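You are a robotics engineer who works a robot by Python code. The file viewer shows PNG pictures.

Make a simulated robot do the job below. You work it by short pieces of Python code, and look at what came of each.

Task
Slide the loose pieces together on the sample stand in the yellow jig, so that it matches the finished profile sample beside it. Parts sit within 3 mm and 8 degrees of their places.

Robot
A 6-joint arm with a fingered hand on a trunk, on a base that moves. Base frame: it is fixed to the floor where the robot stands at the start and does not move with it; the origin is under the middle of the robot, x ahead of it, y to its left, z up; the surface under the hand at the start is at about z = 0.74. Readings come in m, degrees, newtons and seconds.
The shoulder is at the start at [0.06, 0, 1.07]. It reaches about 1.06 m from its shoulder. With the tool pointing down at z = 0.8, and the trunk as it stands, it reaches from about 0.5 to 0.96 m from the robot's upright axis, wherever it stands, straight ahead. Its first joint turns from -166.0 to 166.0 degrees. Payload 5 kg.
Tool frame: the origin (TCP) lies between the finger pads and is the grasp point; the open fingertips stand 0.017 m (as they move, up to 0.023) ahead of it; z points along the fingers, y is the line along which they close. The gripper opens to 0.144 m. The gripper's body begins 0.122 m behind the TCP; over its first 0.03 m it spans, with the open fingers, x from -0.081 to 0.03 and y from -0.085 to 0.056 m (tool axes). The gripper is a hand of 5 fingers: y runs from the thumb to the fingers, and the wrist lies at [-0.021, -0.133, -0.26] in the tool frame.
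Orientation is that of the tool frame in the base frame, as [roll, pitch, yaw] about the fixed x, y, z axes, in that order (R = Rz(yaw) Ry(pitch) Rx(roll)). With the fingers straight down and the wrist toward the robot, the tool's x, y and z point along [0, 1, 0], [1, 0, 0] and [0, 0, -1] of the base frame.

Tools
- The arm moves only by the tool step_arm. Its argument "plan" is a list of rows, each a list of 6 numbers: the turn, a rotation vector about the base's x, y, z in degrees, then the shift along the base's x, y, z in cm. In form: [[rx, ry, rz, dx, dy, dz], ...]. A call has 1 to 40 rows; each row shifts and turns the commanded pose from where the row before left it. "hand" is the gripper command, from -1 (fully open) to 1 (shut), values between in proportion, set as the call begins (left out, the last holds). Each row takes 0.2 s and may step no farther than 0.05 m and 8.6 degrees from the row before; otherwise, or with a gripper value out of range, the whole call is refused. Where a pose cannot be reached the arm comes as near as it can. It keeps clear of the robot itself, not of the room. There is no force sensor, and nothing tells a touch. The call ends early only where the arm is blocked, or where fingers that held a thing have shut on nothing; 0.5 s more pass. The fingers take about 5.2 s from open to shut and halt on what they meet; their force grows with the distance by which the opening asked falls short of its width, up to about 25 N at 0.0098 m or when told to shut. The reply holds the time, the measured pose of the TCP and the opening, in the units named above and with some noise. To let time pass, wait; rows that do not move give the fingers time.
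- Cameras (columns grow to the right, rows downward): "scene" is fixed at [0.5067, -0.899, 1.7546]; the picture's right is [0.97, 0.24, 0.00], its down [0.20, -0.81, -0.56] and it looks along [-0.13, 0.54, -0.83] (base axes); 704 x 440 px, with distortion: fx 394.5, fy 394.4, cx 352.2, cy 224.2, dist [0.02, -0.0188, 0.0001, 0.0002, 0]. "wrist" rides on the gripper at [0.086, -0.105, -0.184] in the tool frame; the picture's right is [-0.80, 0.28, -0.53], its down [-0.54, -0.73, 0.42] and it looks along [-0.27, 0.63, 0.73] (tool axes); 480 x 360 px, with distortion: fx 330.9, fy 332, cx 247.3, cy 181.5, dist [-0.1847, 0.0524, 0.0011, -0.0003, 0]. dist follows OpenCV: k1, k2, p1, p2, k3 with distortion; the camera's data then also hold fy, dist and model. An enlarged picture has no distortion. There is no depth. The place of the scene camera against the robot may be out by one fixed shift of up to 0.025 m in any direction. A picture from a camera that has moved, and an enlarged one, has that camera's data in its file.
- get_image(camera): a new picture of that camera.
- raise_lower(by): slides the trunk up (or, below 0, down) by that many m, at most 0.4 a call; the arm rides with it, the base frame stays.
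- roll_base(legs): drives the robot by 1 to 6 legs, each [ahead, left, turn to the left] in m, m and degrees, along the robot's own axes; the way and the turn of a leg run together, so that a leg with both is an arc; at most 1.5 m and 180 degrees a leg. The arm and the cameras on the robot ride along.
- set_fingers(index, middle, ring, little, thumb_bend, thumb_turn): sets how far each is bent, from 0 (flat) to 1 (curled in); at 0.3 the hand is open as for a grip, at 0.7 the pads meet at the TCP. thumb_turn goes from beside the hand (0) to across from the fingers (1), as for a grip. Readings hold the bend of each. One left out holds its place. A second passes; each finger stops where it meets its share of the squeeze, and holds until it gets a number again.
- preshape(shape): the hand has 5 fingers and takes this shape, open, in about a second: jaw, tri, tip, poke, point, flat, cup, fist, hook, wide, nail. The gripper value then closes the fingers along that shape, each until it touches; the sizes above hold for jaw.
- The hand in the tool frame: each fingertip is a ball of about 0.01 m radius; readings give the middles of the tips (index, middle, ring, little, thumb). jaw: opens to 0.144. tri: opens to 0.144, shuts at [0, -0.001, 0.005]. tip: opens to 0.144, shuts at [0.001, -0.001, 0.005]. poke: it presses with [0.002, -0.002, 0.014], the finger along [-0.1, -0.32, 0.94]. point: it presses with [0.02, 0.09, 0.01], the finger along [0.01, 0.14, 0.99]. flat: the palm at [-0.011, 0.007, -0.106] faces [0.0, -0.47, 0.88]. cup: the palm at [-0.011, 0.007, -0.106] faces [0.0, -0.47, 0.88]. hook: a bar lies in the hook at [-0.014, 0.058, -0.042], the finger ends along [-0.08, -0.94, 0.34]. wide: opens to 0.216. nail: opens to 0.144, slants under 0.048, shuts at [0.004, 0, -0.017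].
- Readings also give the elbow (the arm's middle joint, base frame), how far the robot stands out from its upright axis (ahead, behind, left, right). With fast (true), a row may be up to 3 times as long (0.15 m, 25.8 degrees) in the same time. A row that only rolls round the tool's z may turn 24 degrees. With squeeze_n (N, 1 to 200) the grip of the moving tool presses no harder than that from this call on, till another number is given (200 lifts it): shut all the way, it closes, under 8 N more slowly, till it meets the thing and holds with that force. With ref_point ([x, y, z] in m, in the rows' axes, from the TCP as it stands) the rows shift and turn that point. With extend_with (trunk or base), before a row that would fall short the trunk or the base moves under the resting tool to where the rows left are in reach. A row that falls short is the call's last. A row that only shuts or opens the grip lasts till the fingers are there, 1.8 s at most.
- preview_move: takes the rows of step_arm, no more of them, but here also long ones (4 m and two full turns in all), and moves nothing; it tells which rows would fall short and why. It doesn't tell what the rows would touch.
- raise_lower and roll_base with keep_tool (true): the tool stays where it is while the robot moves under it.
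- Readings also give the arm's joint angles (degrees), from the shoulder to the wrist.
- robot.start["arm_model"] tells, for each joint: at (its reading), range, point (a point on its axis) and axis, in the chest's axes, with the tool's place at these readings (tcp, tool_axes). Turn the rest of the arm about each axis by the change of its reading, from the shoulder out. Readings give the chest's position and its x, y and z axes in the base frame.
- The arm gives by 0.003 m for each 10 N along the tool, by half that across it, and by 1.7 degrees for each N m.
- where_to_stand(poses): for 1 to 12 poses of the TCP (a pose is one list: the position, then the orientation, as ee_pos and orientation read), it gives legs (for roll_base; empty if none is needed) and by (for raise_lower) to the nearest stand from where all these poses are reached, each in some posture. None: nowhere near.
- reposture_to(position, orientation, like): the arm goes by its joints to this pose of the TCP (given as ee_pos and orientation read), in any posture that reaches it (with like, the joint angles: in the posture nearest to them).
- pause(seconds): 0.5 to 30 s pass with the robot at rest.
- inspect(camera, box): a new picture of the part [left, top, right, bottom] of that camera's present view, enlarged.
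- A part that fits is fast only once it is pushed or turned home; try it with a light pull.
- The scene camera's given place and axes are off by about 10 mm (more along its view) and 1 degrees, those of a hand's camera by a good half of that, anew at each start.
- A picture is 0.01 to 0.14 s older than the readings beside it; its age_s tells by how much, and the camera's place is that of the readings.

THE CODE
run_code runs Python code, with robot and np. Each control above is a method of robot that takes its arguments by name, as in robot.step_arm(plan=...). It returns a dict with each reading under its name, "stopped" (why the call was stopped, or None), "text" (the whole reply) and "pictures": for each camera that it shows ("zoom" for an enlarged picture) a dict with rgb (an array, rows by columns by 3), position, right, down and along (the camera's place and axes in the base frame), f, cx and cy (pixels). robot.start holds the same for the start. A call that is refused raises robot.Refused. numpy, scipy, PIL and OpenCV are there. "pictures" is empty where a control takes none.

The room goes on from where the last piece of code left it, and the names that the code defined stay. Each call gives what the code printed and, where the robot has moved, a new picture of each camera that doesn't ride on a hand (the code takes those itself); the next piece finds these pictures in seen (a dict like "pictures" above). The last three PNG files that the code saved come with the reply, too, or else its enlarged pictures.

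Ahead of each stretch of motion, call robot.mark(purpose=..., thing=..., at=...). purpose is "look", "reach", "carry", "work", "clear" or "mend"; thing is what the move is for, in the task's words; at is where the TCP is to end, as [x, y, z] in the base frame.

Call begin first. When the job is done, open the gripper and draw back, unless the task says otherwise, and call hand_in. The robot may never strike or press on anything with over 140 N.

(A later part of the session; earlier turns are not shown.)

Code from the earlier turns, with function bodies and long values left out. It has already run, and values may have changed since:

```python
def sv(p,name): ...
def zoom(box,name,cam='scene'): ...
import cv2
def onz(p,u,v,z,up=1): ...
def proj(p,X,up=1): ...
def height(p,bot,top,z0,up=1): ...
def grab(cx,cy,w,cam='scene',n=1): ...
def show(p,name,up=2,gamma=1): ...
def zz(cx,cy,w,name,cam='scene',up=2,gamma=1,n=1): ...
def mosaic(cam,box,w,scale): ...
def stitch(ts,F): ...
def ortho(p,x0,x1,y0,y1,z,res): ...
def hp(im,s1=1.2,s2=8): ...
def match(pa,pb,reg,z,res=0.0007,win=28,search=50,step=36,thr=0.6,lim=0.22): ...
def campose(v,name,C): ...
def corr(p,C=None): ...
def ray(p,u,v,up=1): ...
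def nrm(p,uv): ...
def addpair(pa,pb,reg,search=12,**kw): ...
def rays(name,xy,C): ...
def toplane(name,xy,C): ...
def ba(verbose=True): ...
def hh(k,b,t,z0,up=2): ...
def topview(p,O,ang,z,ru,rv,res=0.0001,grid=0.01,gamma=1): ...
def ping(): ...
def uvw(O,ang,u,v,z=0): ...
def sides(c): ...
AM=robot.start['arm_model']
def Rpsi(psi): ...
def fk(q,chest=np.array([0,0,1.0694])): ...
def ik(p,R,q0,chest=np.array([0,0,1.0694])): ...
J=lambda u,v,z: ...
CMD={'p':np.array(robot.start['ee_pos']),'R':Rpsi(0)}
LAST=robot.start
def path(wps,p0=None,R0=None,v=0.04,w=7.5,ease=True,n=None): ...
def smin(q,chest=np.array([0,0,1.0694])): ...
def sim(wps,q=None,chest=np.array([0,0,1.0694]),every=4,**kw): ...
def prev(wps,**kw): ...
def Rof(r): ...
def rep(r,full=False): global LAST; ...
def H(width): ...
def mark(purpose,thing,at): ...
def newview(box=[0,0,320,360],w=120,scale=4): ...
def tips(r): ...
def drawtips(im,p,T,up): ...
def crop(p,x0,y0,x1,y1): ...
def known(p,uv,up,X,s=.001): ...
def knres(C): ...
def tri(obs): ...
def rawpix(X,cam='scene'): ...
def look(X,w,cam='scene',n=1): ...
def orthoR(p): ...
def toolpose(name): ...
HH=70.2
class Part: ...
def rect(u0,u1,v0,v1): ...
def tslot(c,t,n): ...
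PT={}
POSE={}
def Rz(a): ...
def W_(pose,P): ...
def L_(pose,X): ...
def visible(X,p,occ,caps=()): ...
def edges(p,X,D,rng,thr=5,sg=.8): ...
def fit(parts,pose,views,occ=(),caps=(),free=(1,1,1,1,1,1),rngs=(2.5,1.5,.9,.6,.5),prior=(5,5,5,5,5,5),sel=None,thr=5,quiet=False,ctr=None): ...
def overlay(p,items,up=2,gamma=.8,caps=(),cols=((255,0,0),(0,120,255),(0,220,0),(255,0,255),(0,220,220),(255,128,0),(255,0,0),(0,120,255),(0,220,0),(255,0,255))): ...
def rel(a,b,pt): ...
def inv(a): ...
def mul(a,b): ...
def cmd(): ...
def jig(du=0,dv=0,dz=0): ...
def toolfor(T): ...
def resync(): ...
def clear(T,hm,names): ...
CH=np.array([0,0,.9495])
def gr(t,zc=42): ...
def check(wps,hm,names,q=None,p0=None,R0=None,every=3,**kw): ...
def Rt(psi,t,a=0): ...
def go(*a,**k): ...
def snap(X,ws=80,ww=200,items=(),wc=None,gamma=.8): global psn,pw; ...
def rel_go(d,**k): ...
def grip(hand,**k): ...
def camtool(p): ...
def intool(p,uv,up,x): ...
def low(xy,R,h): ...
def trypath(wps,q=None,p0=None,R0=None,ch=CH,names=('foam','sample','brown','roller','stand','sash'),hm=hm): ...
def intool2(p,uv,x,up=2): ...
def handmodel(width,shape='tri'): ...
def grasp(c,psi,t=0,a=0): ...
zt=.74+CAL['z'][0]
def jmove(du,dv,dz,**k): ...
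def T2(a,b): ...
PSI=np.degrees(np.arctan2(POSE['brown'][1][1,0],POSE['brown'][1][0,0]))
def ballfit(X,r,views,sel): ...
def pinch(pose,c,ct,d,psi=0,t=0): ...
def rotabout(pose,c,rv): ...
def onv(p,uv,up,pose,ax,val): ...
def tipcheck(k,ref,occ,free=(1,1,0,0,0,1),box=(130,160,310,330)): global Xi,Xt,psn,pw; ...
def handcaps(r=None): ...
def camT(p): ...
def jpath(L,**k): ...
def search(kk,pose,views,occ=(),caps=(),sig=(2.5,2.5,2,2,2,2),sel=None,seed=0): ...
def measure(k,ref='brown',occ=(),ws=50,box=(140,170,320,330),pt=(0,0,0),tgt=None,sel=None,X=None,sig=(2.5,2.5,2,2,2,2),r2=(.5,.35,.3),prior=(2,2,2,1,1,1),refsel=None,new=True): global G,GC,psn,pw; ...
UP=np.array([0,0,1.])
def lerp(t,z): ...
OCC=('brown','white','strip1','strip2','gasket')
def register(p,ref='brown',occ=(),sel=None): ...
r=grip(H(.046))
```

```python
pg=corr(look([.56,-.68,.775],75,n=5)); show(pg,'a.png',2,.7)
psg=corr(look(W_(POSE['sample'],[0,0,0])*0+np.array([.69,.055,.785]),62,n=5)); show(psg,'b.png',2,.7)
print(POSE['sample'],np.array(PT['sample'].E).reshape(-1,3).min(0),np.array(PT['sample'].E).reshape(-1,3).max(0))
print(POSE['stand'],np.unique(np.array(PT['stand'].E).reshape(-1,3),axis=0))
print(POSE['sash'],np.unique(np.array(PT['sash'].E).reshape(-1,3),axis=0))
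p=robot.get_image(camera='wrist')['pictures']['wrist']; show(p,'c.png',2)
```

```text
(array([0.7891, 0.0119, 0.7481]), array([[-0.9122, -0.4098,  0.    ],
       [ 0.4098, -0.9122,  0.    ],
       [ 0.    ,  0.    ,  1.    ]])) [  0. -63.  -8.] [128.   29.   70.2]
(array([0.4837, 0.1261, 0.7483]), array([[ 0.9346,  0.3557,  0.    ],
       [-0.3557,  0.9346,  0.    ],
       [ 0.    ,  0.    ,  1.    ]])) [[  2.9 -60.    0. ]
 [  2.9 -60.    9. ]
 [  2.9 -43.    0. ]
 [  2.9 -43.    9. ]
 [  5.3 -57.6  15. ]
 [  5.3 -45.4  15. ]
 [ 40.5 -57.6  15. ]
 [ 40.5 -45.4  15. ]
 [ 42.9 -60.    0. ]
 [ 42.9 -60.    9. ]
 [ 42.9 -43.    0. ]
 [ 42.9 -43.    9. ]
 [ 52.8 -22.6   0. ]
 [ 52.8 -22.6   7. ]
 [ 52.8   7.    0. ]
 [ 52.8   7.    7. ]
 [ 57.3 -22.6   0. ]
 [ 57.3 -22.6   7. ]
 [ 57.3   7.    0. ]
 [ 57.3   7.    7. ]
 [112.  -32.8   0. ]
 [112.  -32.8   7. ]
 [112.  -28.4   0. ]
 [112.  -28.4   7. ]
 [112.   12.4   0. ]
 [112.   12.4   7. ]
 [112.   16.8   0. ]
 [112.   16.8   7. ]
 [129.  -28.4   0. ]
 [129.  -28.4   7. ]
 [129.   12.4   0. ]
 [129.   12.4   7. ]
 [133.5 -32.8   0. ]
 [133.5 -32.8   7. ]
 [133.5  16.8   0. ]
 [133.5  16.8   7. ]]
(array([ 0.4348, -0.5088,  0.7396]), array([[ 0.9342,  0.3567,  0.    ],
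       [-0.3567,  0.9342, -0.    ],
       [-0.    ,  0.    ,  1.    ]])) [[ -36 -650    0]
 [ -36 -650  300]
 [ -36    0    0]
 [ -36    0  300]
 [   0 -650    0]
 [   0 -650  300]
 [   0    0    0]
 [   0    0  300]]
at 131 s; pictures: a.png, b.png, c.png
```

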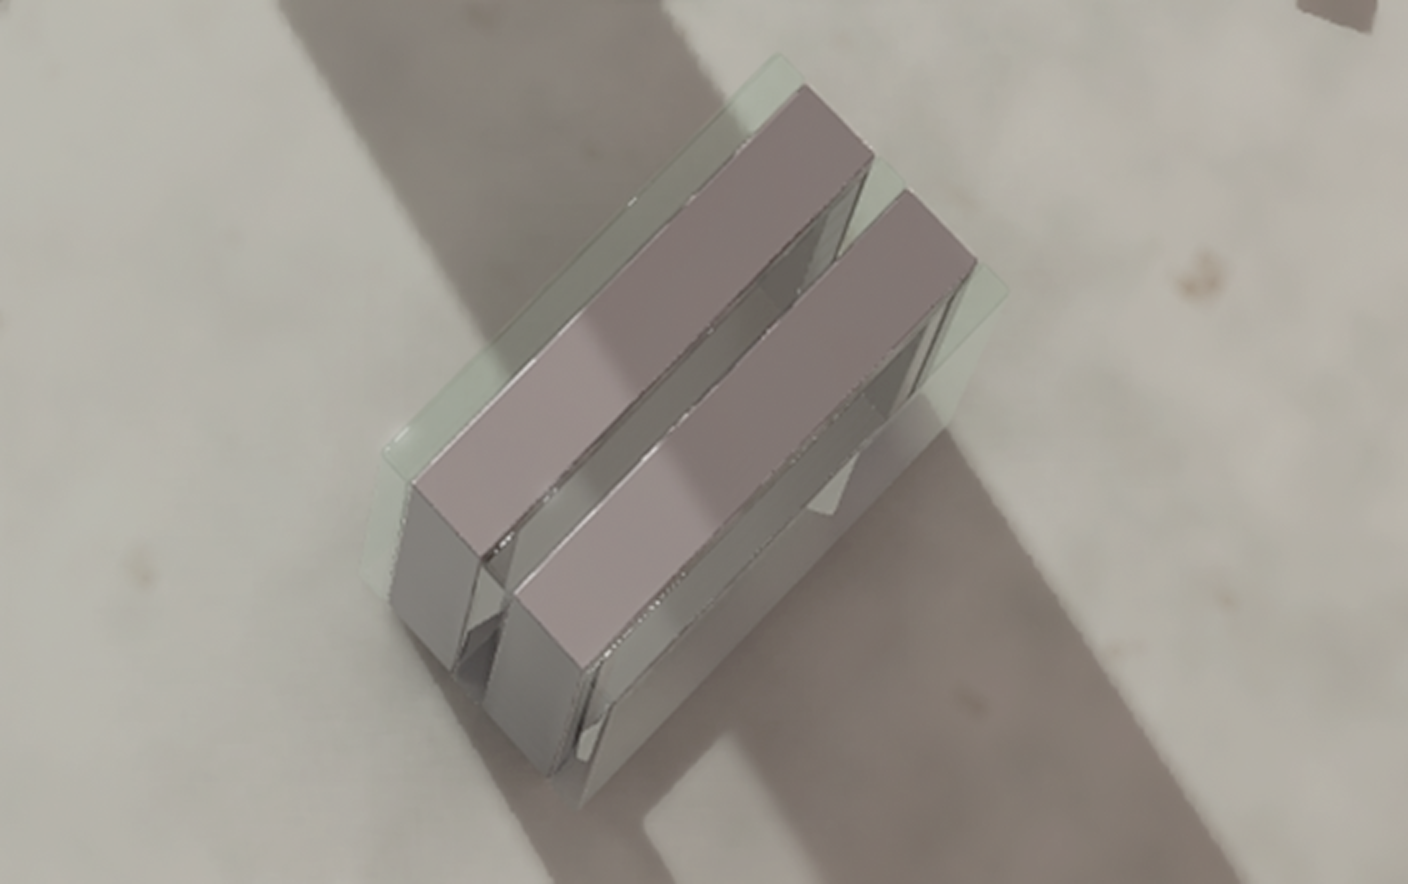

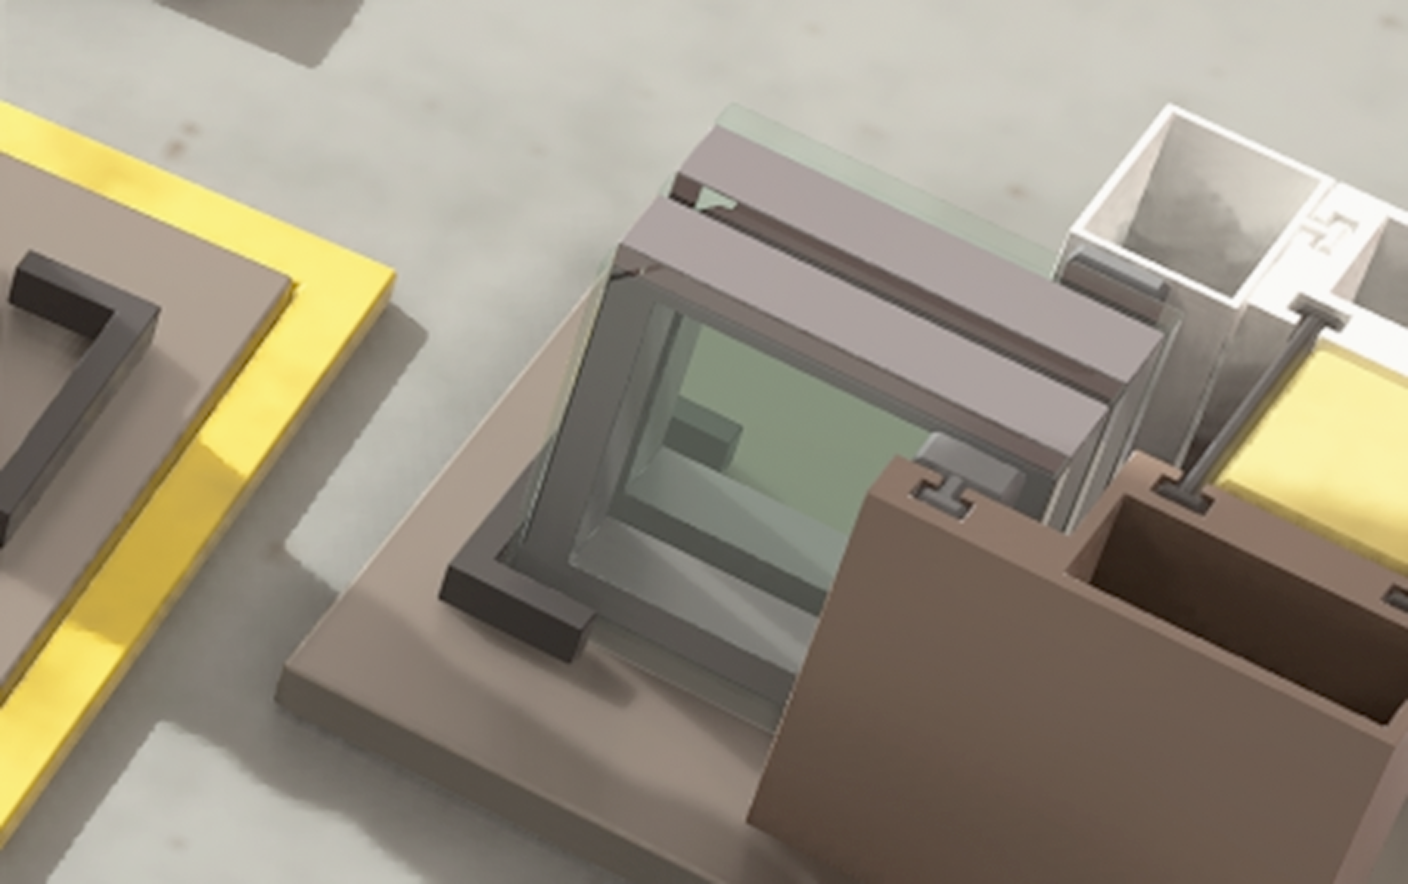

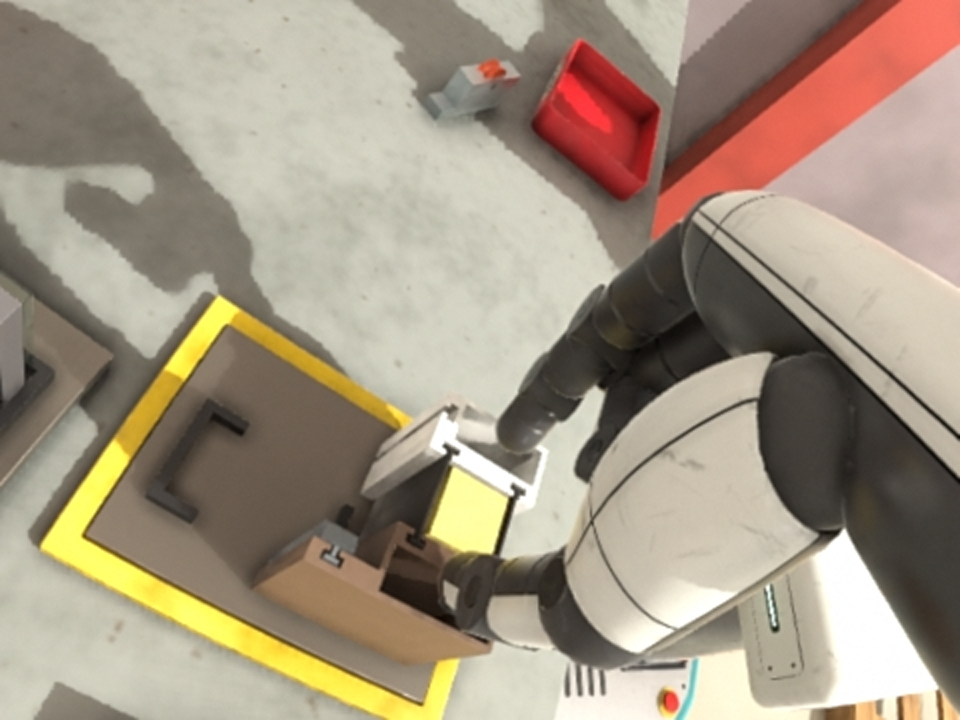

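```python
zz_=zt+HH*1e-3
A=[onz(pg,*c,zz_,2) for c in[(805,85),(977,261),(584,668),(414,484)]]; sides(A)
B=[onz(pg,*c,zz_,2) for c in[(779,53),(1009,290),(608,706),(381,453)]]; sides(B)
C1=[onz(pg,*c,zz_,2) for c in[(805,85),(874,155),(482,558),(414,484)]]; sides(C1)
print(np.mean(A,0),np.mean(B,0))
print(height(pg,(549,777),(584,668),zt,2),height(pg,(581,808),(608,706),zt,2))
S=[onz(psg,*c,POSE['sample'][0][2]+HH*1e-3,2) for c in[(716,126),(1163,334),(1057,471),(619,244)]]; sides(S); print(L_(POSE['sample'],np.array(S)).round(1))
pb=register(corr(mosaic('wrist',(20,150,290,340),100,4.5)),'brown',('white','strip1','strip2','gasket','foam'))
pbs=corr(look(W_(jig(),[90,-8,10]),62,n=4))
show(overlay(pb,['stand','foam',*OCC],1,.7,handcaps()),'a.png',1); show(overlay(pbs,['stand','foam',*OCC],2,.7,handcaps()),'b.png',1)
show(np.hstack([topview(q,POSE['brown'][0],PSI,POSE['brown'][0][2]+.007,(.045,.14),(-.04,.03),res=.000125,gamma=.6) for q in(pb,pbs)]),'c.png',1)
```

```text
28.5 -33.8   68.6 -124.0   28.2 146.3   68.7 56.2
   38.2 -34.1   69.9 -124.1   38.2 145.5   69.6 55.9
   11.5 -33.6   68.7 -123.8   11.4 146.2   68.7 56.2
[ 0.5563 -0.68    0.81  ] [ 0.5561 -0.6801  0.81  ]
(array([ 0.549 , -0.7163,  0.7398]), array([ 0.5489, -0.7163,  0.8099])) (array([ 0.5535, -0.7189,  0.7398]), array([ 0.5525, -0.7188,  0.8046]))
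   68.5 -24.0   31.9 -114.4   68.6 153.2   28.5 65.6
[[127.  -21.7  70.2]
 [ 58.5 -21.9  70.2]
 [ 58.6  10.   70.2]
 [127.1   6.9  70.2]]
search [-1.19 -1.34  0.62 -0.    0.    0.  ] 0.65
fit [-0.06 -0.08 -0.24] sd [0.07 0.07 0.25] n [455] med 0.031
shift [ 1.7  0.9 -0.4]
at 131 s; pictures: a.png, b.png, c.png
```

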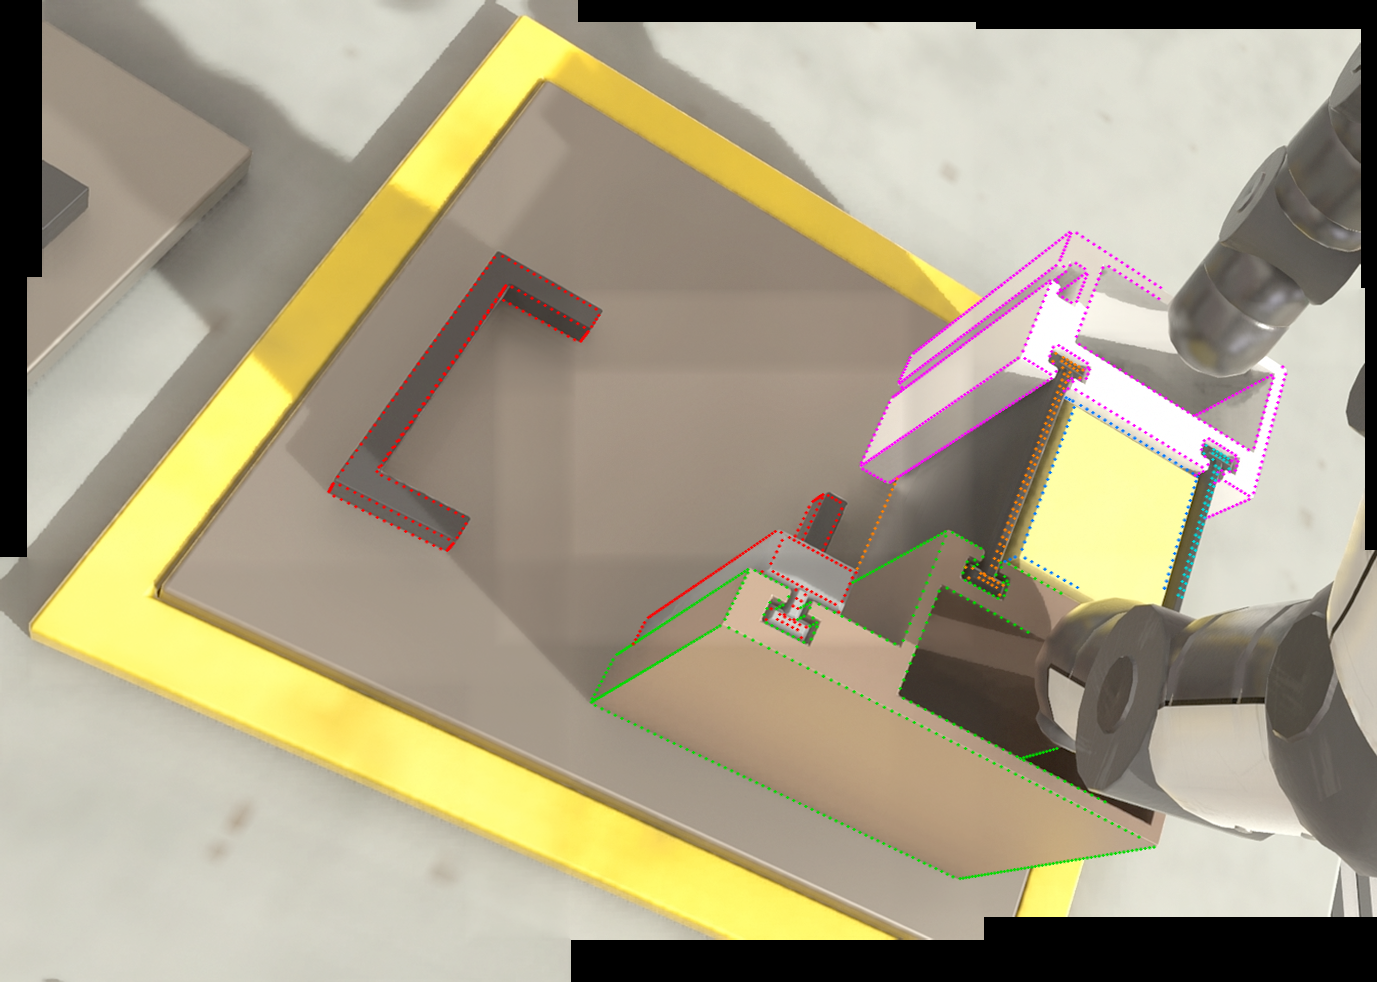

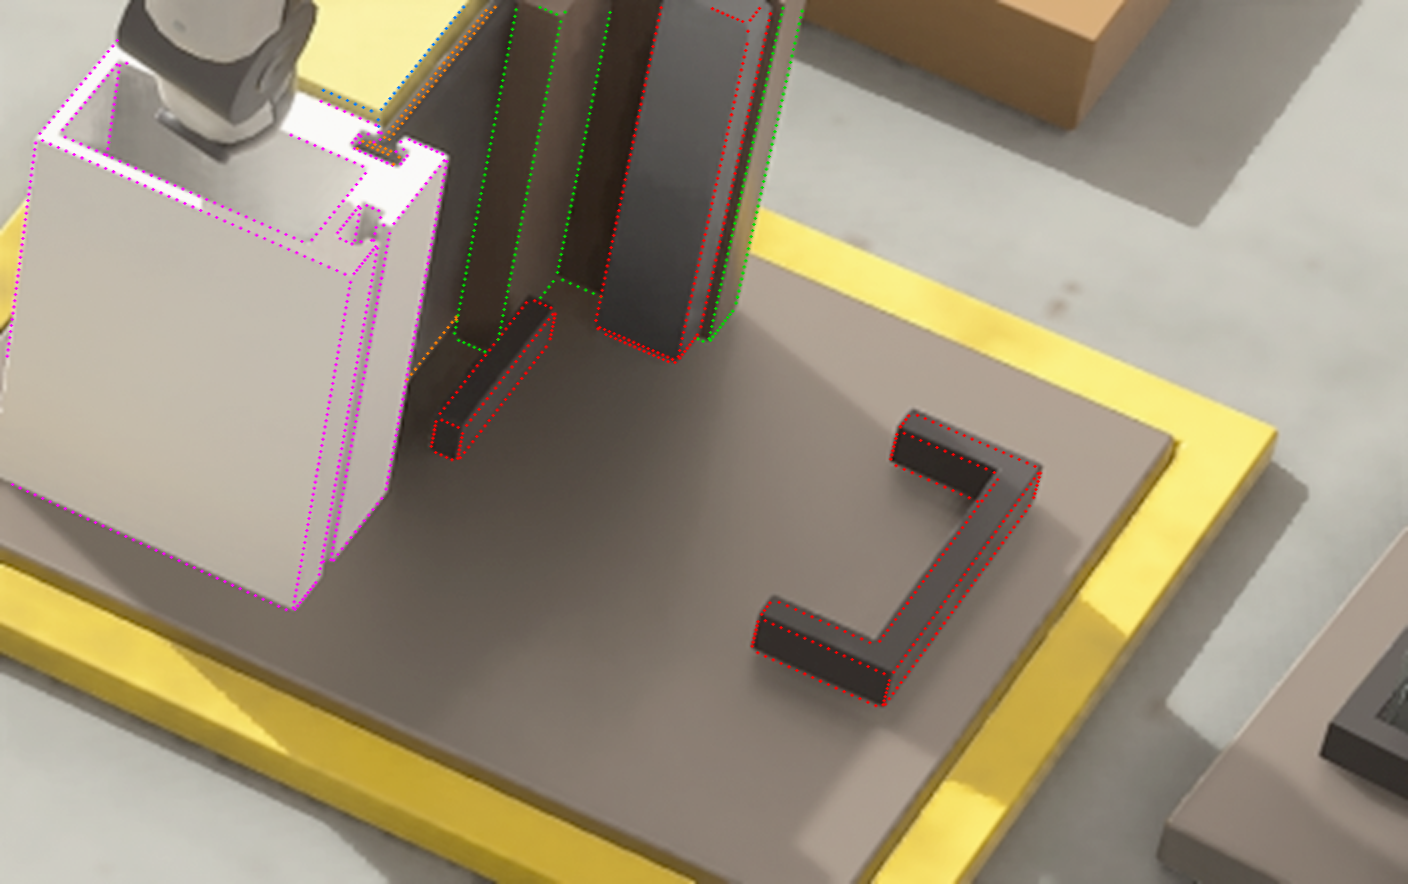

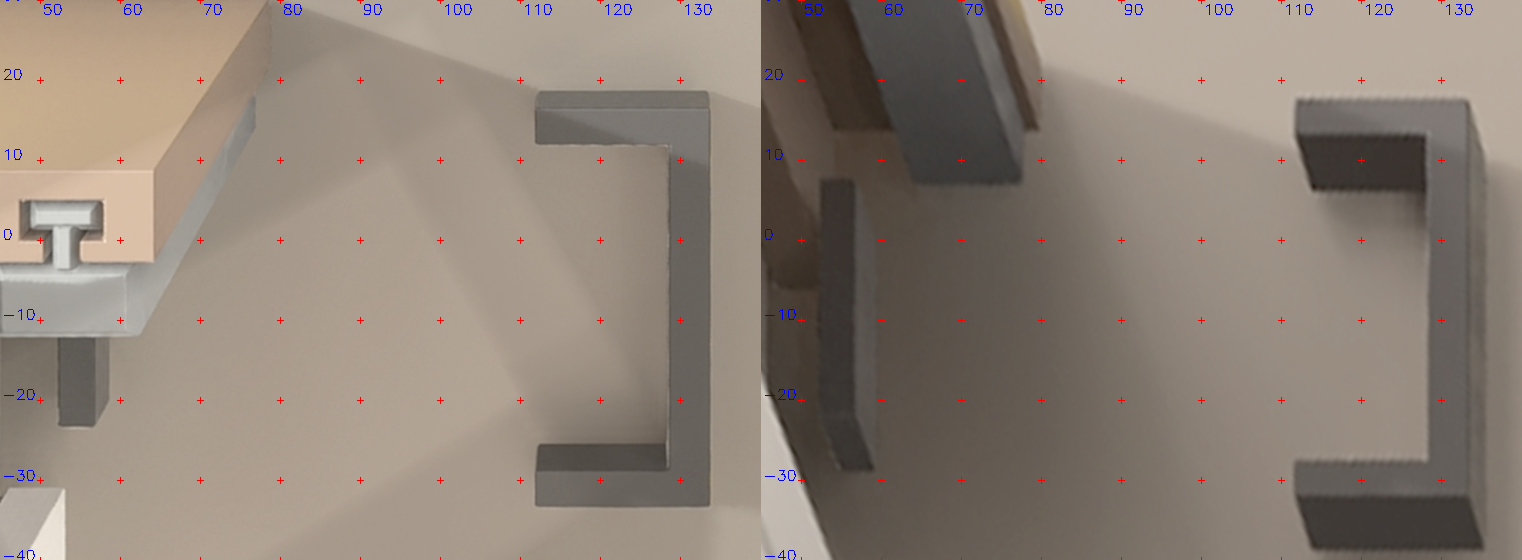

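```python
GU,GV=92.8,-7.9
def spacer(P,v0,v1):
    P.cbox(GU-34.35,GU+34.35,v0,v1,0.3,HH-.2); return P
PT['glass']=spacer(spacer(Part(),GV-14.2,GV-2.75),GV+2.75,GV+14.2)
PT['pane']=Part().cbox(GU-34.95,GU+34.95,GV-19.2,GV+19.2,0,HH); PT['pane'].ins=[lambda P:np.zeros(P.shape[:-1],bool)]
Rg=Rz(56.1-180); POSE['glass']=(np.array([.5563,-.68,zt])-Rg@[GU*1e-3,GV*1e-3,0],Rg)
POSE['glass']=fit('glass',POSE['glass'],[pg],free=(1,1,0,0,0,1),rngs=(1,.6,.4))
show(overlay(pg,['glass',('pane',POSE['glass'])],2,.7),'a.png',1)
print(AM)
q=LAST['joint angles']; a,B,pts=fk(q,np.array(LAST['chest position'])); print(pts.round(3),a,LAST['ee_pos']); print(L_((a,B),pts).round(0))
pa=corr(grab(400,90,290,n=2)); im=show(pa,None,2,.8).copy()
for X in pts:
    u,v=proj(pa,np.array([X]),2)[0]; cv2.circle(im,(int(u),int(v)),int(.05*2*pa['f']/((X-pa['position'])@pa['along'])),(255,0,0),1); cv2.circle(im,(int(u),int(v)),3,(255,0,0),-1)
for c in handmodel(.044,'tip')[-26::2]:
    X=B@c[:3]+a; u,v=proj(pa,np.array([X]),2)[0]; cv2.circle(im,(int(u),int(v)),int(c[3]*2*pa['f']/((X-pa['position'])@pa['along'])),(0,120,255),1)
show(im,'b.png',1)
pq=corr(grab(350,345,300,n=2)); show(overlay(pq,['sash','glass'],2,.8),'c.png',1)
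```

```text
fit [-0.11 -0.19 -0.42] sd [0.08 0.04 0.06] n [574] med 0.101
{'at': [62.39, 20.39, 0.0, 96.6, 25.84, 61.21, -102.34], 'range': [[-164.0, 164.0], [-84.0, 118.0], [0.0, 0.0], [2.0, 147.0], [-164.0, 164.0], [-164.0, 164.0], [-172.0, 172.0]], 'point': [[0.0596, 0.0009, -0.1714], [0.0595, 0.001, 0.0003], [0.0766, -0.0316, 0.0998], [0.1335, -0.1404, 0.3184], [0.1959, -0.2598, 0.2938], [0.3112, -0.4802, 0.1674], [0.3533, -0.4803, 0.1115]], 'axis': [[0.0005, -0.001, -1.0], [0.8861, 0.4634, 0.0], [0.0, 0.0, 0.0], [0.8861, 0.4634, 0.0], [0.4131, -0.79, -0.453], [0.9765, -0.1854, 0.1098], [0.6018, -0.0011, -0.7986]], 'slides': [False, False, False, False, False, False, False], 'tcp': [0.4445, -0.4593, -0.0928], 'tool_axes': [[0.0004, 1.0, -0.001], [1.0, -0.0004, 0.0], [0.0, -0.001, -1.0]]}
[[0.06  0.002 0.778]
 [0.06  0.003 0.95 ]
 [0.09  0.017 1.051]
 [0.193 0.068 1.274]
 [0.313 0.127 1.241]
 [0.529 0.233 1.101]
 [0.513 0.193 1.045]] [0.4982 0.1009 0.8411] [0.5, 0.1001, 0.841]
[[-370.  254.   65.]
 [-371.  254. -107.]
 [-349.  230. -208.]
 [-273.  145. -431.]
 [-184.   46. -399.]
 [ -21. -133. -260.]
 [ -21.  -91. -204.]]
at 131 s; pictures: a.png, b.png, c.png
```

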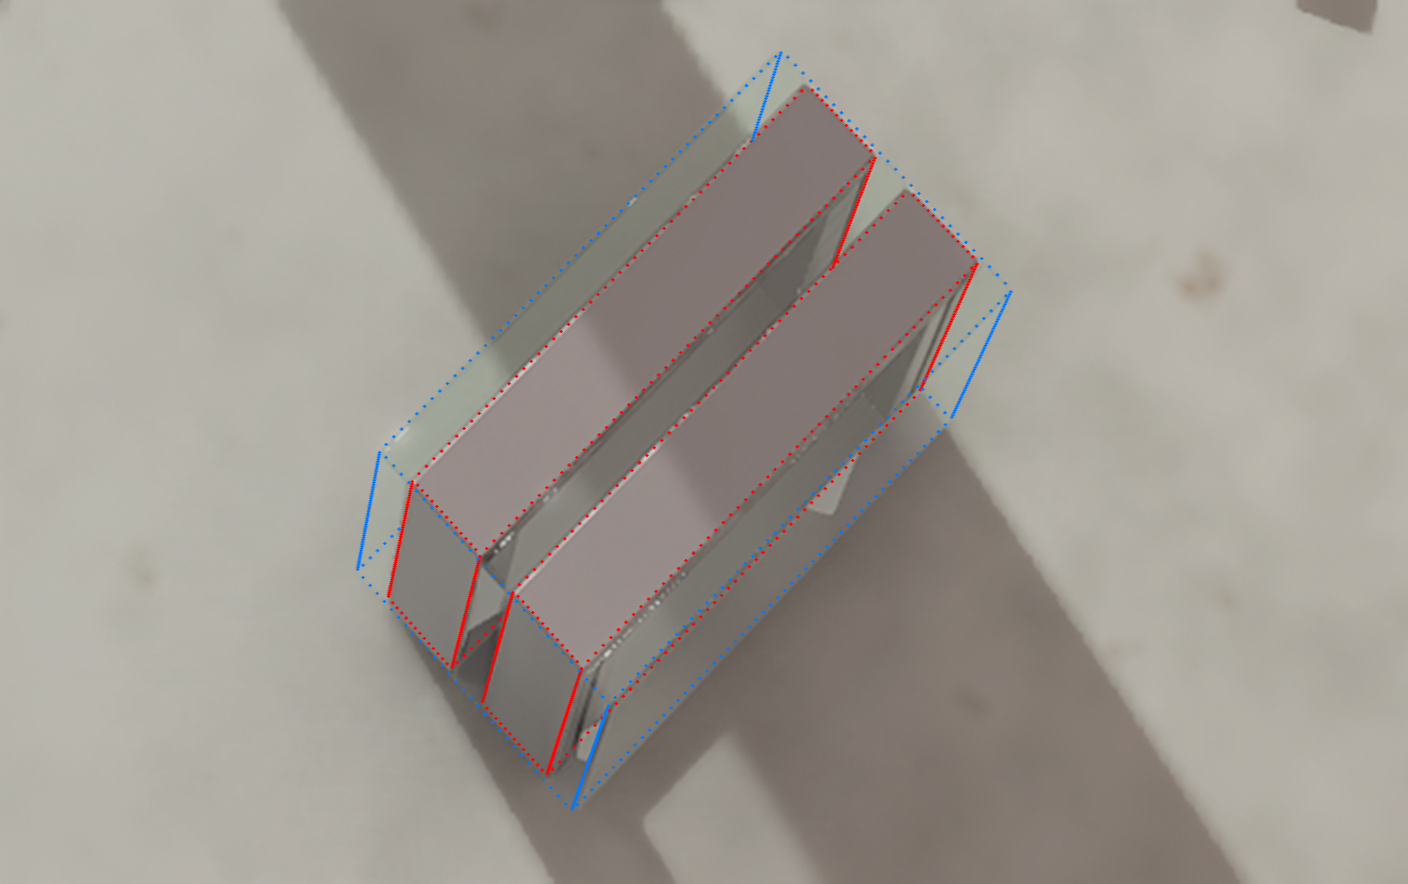

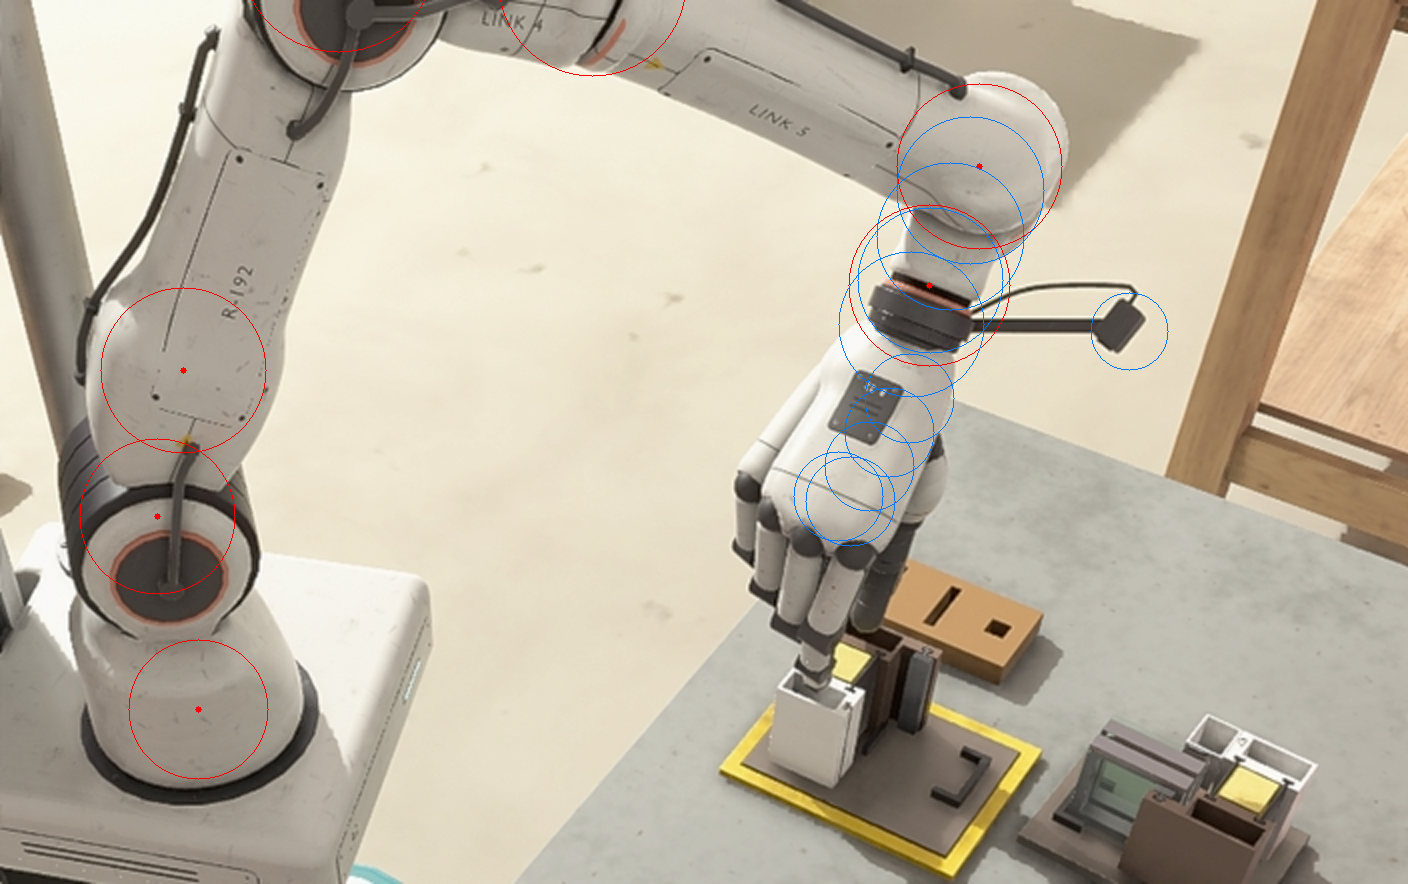

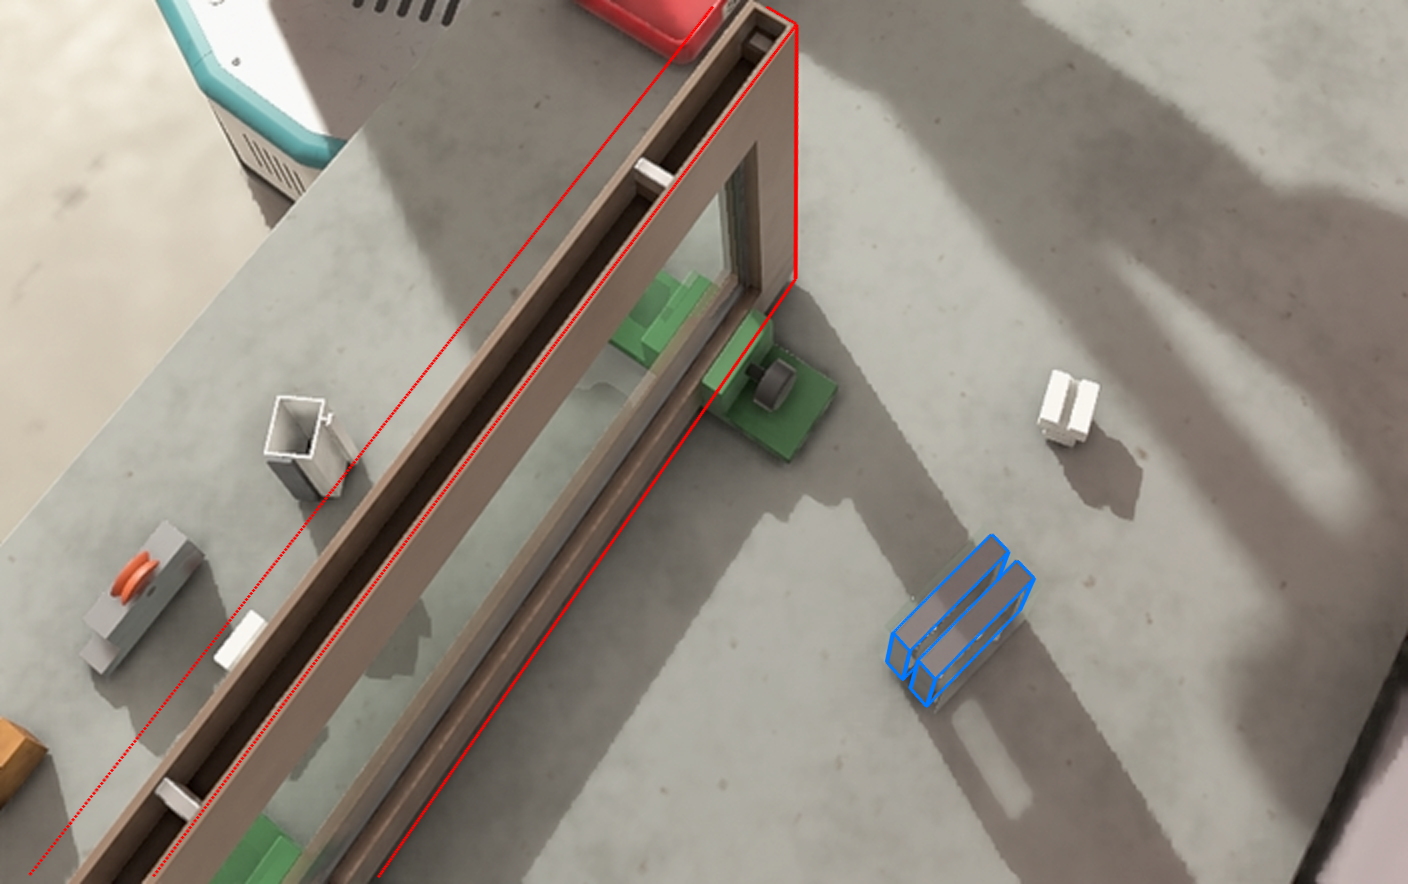

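```python
def armballs(q,ch):
    a,B,P=fk(q,ch); out=[]
    for i,j,r0,r1 in((3,4,.065,.055),(4,5,.052,.045),(5,6,.04,.035)):
        for t in np.linspace(0,1,12): out.append((*(P[i]*(1-t)+P[j]*t),r0*(1-t)+r1*t))
    out.append((*P[5],.056)); return np.array(out)
def boxd(Bl,k):
    E=np.array(PT[k].E).reshape(-1,3); lo,hi=E.min(0),E.max(0); Q=L_(POSE[k],Bl[:,:3])
    return round(float((np.linalg.norm(np.maximum(np.maximum(lo-Q,Q-hi),0),axis=1)-Bl[:,3]*1e3).min()),1)
PT['flange']=Part().cbox(51.7,77.6,12,28.8); POSE['flange']=jig()
PT['body']=Part().cbox(0,51.7,-63,28.8); POSE['body']=jig()
PT['sash']=Part().cbox(-26,0,-650,0,0,300)
PT['block']=Part().cbox(-20,20,-20,20,0,35); POSE['block']=(np.array([.61,-.55,zt]),np.eye(3))
hg=handmodel(.038,'tri'); hgo=handmodel(.065,'tri')
for cu in (93,98,103):
 for t in (20,25,30,35,40,45):
    g=grasp((cu,GV,HH-22),90,t); T=mul(POSE['glass'],g); T2=mul(jig(),g)
    q,e=ik(T[0],T[1],[50,40,0,70,0,30,0],CH); q2,e2=ik(T2[0],T2[1],[10,0,0,120,60,50,-90],CH)
    print(cu,t,q.round(0),round(e,3),round(smin(q),2),'arm',boxd(armballs(q,CH),'sash'),clear(T,hgo,('sash','block')),'|',q2.round(0),round(e2,3),round(smin(q2),2),clear(T2,hg,('flange','body','sample')))
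print(L_(jig(),fk(q2,CH)[2][5]))
```

```text
93 20 [ 52.  50.   0.  60. -18.  34. -27.] 0.0 0.24 arm -15.1 {'table': 32.8, 'sash': 17.3, 'block': 96.2} | [   2.    4.    0.  128.   53.   38. -138.] 0.0 0.24 {'table': 41.3, 'flange': -9.6, 'body': 11.4, 'sample': 83.7}
93 25 [ 50.  49.   0.  63. -28.  31. -18.] 0.0 0.21 arm -5.3 {'table': 31.9, 'sash': 22.5, 'block': 93.5} | [   1.    2.    0.  132.   62.   33. -146.] 0.0 0.2 {'table': 40.4, 'flange': -9.6, 'body': 9.5, 'sample': 84.1}
93 30 [ 49.  48.   0.  65. -41.  30.  -7.] 0.0 0.19 arm 10.2 {'table': 31.0, 'sash': 31.7, 'block': 89.5} | [  -0.    0.    0.  136.   74.   29. -158.] 0.0 0.17 {'table': 39.5, 'flange': -9.8, 'body': 7.4, 'sample': 84.5}
93 35 [ 47.  48.   0.  67. -54.  30.   3.] 0.0 0.17 arm 27.8 {'table': 30.2, 'sash': 44.6, 'block': 82.0} | [  -1.   -1.    0.  139.   88.   26. -172.] 0.01 0.15 {'table': 38.7, 'flange': -9.8, 'body': 5.7, 'sample': 85.0}
93 40 [ 45.  48.   0.  69. -67.  31.  13.] 0.0 0.17 arm 45.5 {'table': 29.4, 'sash': 59.0, 'block': 74.4} | [  -3.   -2.    0.  139.   89.   23. -172.] 0.084 0.13 {'table': 37.9, 'flange': -9.8, 'body': 3.6, 'sample': 85.6}
93 45 [ 44.  49.   0.  70. -79.  34.  21.] 0.0 0.18 arm 62.1 {'table': 28.6, 'sash': 73.3, 'block': 66.6} | [  -5.   -2.    0.  139.   90.   20. -172.] 0.158 0.11 {'table': 37.1, 'flange': -9.6, 'body': -0.4, 'sample': 86.2}
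98 20 [ 52.  50.   0.  60. -17.  34. -28.] 0.0 0.24 arm -16.7 {'table': 32.8, 'sash': 16.1, 'block': 100.7} | [   2.    5.    0.  127.   52.   39. -138.] 0.0 0.24 {'table': 41.3, 'flange': -5.5, 'body': 15.9, 'sample': 78.7}
98 25 [ 51.  49.   0.  62. -28.  31. -19.] 0.0 0.21 arm -9.0 {'table': 31.9, 'sash': 21.1, 'block': 97.9} | [   1.    3.    0.  131.   62.   33. -146.] 0.0 0.21 {'table': 40.4, 'flange': -6.1, 'body': 13.5, 'sample': 79.1}
98 30 [ 49.  49.   0.  65. -40.  30.  -8.] 0.0 0.19 arm 5.9 {'table': 31.0, 'sash': 29.1, 'block': 92.3} | [   0.    1.    0.  135.   74.   29. -158.] 0.0 0.17 {'table': 39.5, 'flange': -6.5, 'body': 11.2, 'sample': 79.5}
98 35 [ 47.  48.   0.  67. -53.  30.   3.] 0.0 0.17 arm 23.3 {'table': 30.2, 'sash': 41.1, 'block': 84.7} | [  -1.   -0.    0.  138.   88.   26. -172.] 0.009 0.15 {'table': 38.7, 'flange': -6.9, 'body': 9.1, 'sample': 80.0}
98 40 [ 46.  49.   0.  68. -67.  31.  12.] 0.0 0.17 arm 40.9 {'table': 29.4, 'sash': 55.1, 'block': 76.9} | [  -3.   -1.    0.  138.   89.   23. -172.] 0.083 0.13 {'table': 37.9, 'flange': -7.1, 'body': 7.3, 'sample': 80.6}
98 45 [ 44.  49.   0.  70. -79.  33.  20.] 0.0 0.18 arm 57.6 {'table': 28.6, 'sash': 69.4, 'block': 69.0} | [  -4.   -2.    0.  138.   90.   20. -172.] 0.158 0.12 {'table': 37.1, 'flange': -7.2, 'body': 3.5, 'sample': 81.2}
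103 20 [ 53.  51.   0.  59. -17.  34. -29.] 0.0 0.24 arm -17.7 {'table': 32.8, 'sash': 15.0, 'block': 105.3} | [   3.    6.    0.  126.   52.   39. -138.] 0.0 0.24 {'table': 41.3, 'flange': -1.1, 'body': 20.4, 'sample': 73.8}
103 25 [ 51.  50.   0.  62. -27.  31. -19.] 0.0 0.21 arm -12.4 {'table': 31.9, 'sash': 19.9, 'block': 102.3} | [   2.    3.    0.  130.   61.   34. -146.] 0.0 0.21 {'table': 40.4, 'flange': -2.0, 'body': 17.8, 'sample': 74.1}
103 30 [ 49.  49.   0.  64. -39.  30.  -9.] 0.0 0.19 arm 1.6 {'table': 31.0, 'sash': 26.7, 'block': 95.2} | [   0.    2.    0.  134.   74.   30. -158.] 0.0 0.18 {'table': 39.5, 'flange': -2.6, 'body': 15.2, 'sample': 74.5}
103 35 [ 48.  49.   0.  66. -53.  29.   2.] 0.0 0.17 arm 18.8 {'table': 30.2, 'sash': 37.9, 'block': 87.5} | [  -1.    0.    0.  137.   87.   27. -172.] 0.009 0.15 {'table': 38.7, 'flange': -3.2, 'body': 12.7, 'sample': 75.0}
103 40 [ 46.  49.   0.  68. -66.  31.  12.] 0.0 0.17 arm 36.4 {'table': 29.4, 'sash': 51.3, 'block': 79.7} | [  -2.   -0.    0.  138.   88.   23. -172.] 0.083 0.13 {'table': 37.9, 'flange': -3.6, 'body': 10.5, 'sample': 75.6}
103 45 [ 45.  49.   0.  69. -78.  33.  20.] 0.0 0.18 arm 53.0 {'table': 28.6, 'sash': 65.6, 'block': 71.7} | [  -4.   -1.    0.  138.   89.   20. -172.] 0.157 0.12 {'table': 37.1, 'flange': -3.9, 'body': 6.7, 'sample': 76.3}
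[ -40.6499 -123.6993  283.8534]
at 131 s; pictures: none, as the robot has not moved
```

```python
POSE['glass']=rotabout(POSE['glass'],(GU,GV,0),[0,0,180]) if POSE['glass'][1][1,0]<0 else POSE['glass']
print(POSE['glass'],W_(POSE['glass'],[GU,GV,0]))
for dz in (0,.12,.22):
 ch=CH+[0,0,dz]
 for t in (20,25,30,35,40):
    g=grasp((95,GV,HH-22),-90,t); T=mul(POSE['glass'],g); T2=mul(jig(),g)
    q,e=ik(T[0],T[1],[50,40,0,70,0,30,0],ch); q2,e2=ik(T2[0],T2[1],LAST['joint angles'],ch)
    print(dz,t,q.round(0),round(e,3),round(smin(q),2),'arm',boxd(armballs(q,ch),'sash'),clear(T,hgo,('sash',)),'|',q2.round(0),round(e2,3),round(smin(q2),2),clear(T2,hg,('flange','body','sample')))
for t in (20,30,40):
    T2=mul(jig(0,0,30),grasp((95,GV,HH-22),-90,t)); prev([T2])
```

```text
(array([ 0.4974, -0.752 ,  0.7398]), array([[ 0.5638, -0.8259,  0.    ],
       [ 0.8259,  0.5638,  0.    ],
       [ 0.    ,  0.    ,  1.    ]])) [ 0.5562 -0.6798  0.7398]
0 20 [ 52.  50.   0.  60. -18.  34. -26.] 0.0 0.24 arm -14.1 {'table': 32.8, 'sash': 17.8} | [-16.  41.   0.  74. -64. 128.  77.] 0.0 0.25 {'table': 41.3, 'flange': 5.7, 'body': 21.3, 'sample': 73.7}
0 25 [ 50.  49.   0.  63. -29.  31. -17.] 0.0 0.21 arm -3.5 {'table': 31.9, 'sash': 23.2} | [-15.  45.   0.  69. -68. 135.  68.] 0.0 0.22 {'table': 40.4, 'flange': 5.7, 'body': 21.6, 'sample': 66.0}
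0 30 [ 48.  48.   0.  65. -41.  30.  -7.] 0.0 0.19 arm 12.3 {'table': 31.0, 'sash': 33.1} | [-14.  48.   0.  64. -74. 144.  58.] 0.0 0.17 {'table': 39.5, 'flange': 5.8, 'body': 22.0, 'sample': 58.2}
0 35 [ 47.  48.   0.  67. -54.  30.   4.] 0.0 0.17 arm 30.0 {'table': 30.2, 'sash': 46.3} | [-13.  52.   0.  58. -83. 157.  44.] 0.0 0.12 {'table': 38.7, 'flange': 5.9, 'body': 22.5, 'sample': 50.2}
0 40 [ 45.  48.   0.  69. -67.  31.  13.] 0.0 0.17 arm 47.6 {'table': 29.4, 'sash': 60.9} | [-12.  54.   0.  56. -89. 164.  34.] 0.038 0.08 {'table': 37.9, 'flange': 5.9, 'body': 23.1, 'sample': 42.1}
0.12 20 [ 52.  58.   0.  63. -20.  21. -18.] 0.0 0.16 arm -6.0 {'table': 32.8, 'sash': 17.8} | [-16.  50.   0.  76. -54. 111.  90.] 0.0 0.28 {'table': 41.3, 'flange': 5.7, 'body': 21.3, 'sample': 73.7}
0.12 25 [ 50.  58.   0.  65. -38.  20.  -1.] 0.0 0.13 arm 1.4 {'table': 31.9, 'sash': 23.2} | [-15.  54.   0.  71. -57. 118.  82.] 0.0 0.25 {'table': 40.4, 'flange': 5.7, 'body': 21.6, 'sample': 66.0}
0.12 30 [ 48.  58.   0.  66. -57.  21.  15.] 0.0 0.12 arm 14.6 {'table': 31.0, 'sash': 33.1} | [-14.  57.   0.  65. -60. 126.  74.] 0.0 0.22 {'table': 39.5, 'flange': 5.8, 'body': 22.0, 'sample': 58.2}
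0.12 35 [ 47.  58.   0.  68. -73.  23.  28.] 0.0 0.13 arm 30.6 {'table': 30.2, 'sash': 46.3} | [-13.  62.   0.  59. -65. 135.  64.] 0.0 0.19 {'table': 38.7, 'flange': 5.9, 'body': 22.5, 'sample': 50.2}
0.12 40 [ 45.  59.   0.  68. -86.  27.  36.] 0.0 0.14 arm 47.9 {'table': 29.4, 'sash': 60.9} | [-12.  66.   0.  53. -72. 146.  52.] 0.0 0.14 {'table': 37.9, 'flange': 5.9, 'body': 23.1, 'sample': 42.1}
0.22 20 [ 52.  69.   0.  59. -25.  14.  -8.] 0.0 0.1 arm -1.0 {'table': 32.8, 'sash': 17.8} | [-16.  61.   0.  73. -50. 101.  97.] 0.0 0.28 {'table': 41.3, 'flange': 5.7, 'body': 21.3, 'sample': 73.7}
0.22 25 [ 50.  68.   0.  60. -52.  14.  16.] 0.0 0.08 arm 4.8 {'table': 31.9, 'sash': 23.2} | [-15.  64.   0.  68. -51. 108.  89.] 0.0 0.25 {'table': 40.4, 'flange': 5.7, 'body': 21.6, 'sample': 66.0}
0.22 30 [ 48.  69.   0.  62. -74.  17.  35.] 0.0 0.09 arm 16.5 {'table': 31.0, 'sash': 33.1} | [-14.  68.   0.  61. -54. 116.  81.] 0.0 0.22 {'table': 39.5, 'flange': 5.8, 'body': 22.0, 'sample': 58.2}
0.22 35 [ 47.  69.   0.  63. -89.  22.  46.] 0.0 0.11 arm 31.5 {'table': 30.2, 'sash': 46.3} | [-13.  72.   0.  54. -58. 125.  71.] 0.0 0.18 {'table': 38.7, 'flange': 5.9, 'body': 22.5, 'sample': 50.2}
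0.22 40 [ 45.  70.   0.  63. -99.  27.  51.] 0.0 0.13 arm 48.1 {'table': 29.4, 'sash': 60.9} | [-12.  78.   0.  46. -65. 137.  60.] 0.0 0.14 {'table': 37.9, 'flange': 5.9, 'body': 23.1, 'sample': 42.1}
every row is in reach
fingertips at the last pose, as now bent (base frame): [[0.559, 0.053, 0.825], [0.584, 0.084, 0.898], [0.57, 0.096, 0.918], [0.558, 0.1, 0.932], [0.582, 0.116, 0.826]]
every row is in reach
fingertips at the last pose, as now bent (base frame): [[0.558, 0.053, 0.825], [0.596, 0.08, 0.894], [0.585, 0.09, 0.917], [0.575, 0.093, 0.934], [0.582, 0.116, 0.826]]
would fall short: row 1 (row 1: joint 5 at its end (1 is at the shoulder); short by 0.009 m and 4.0 degrees; the last pose is in reach with the trunk moved by 0.1 m; with extend_with the robot looks for a place from which the rows are in reach)
fingertips at the last pose, as now bent (base frame): [[0.558, 0.053, 0.825], [0.606, 0.076, 0.889], [0.6, 0.085, 0.914], [0.593, 0.086, 0.932], [0.582, 0.116, 0.826]]
at 131 s; pictures: scene
```

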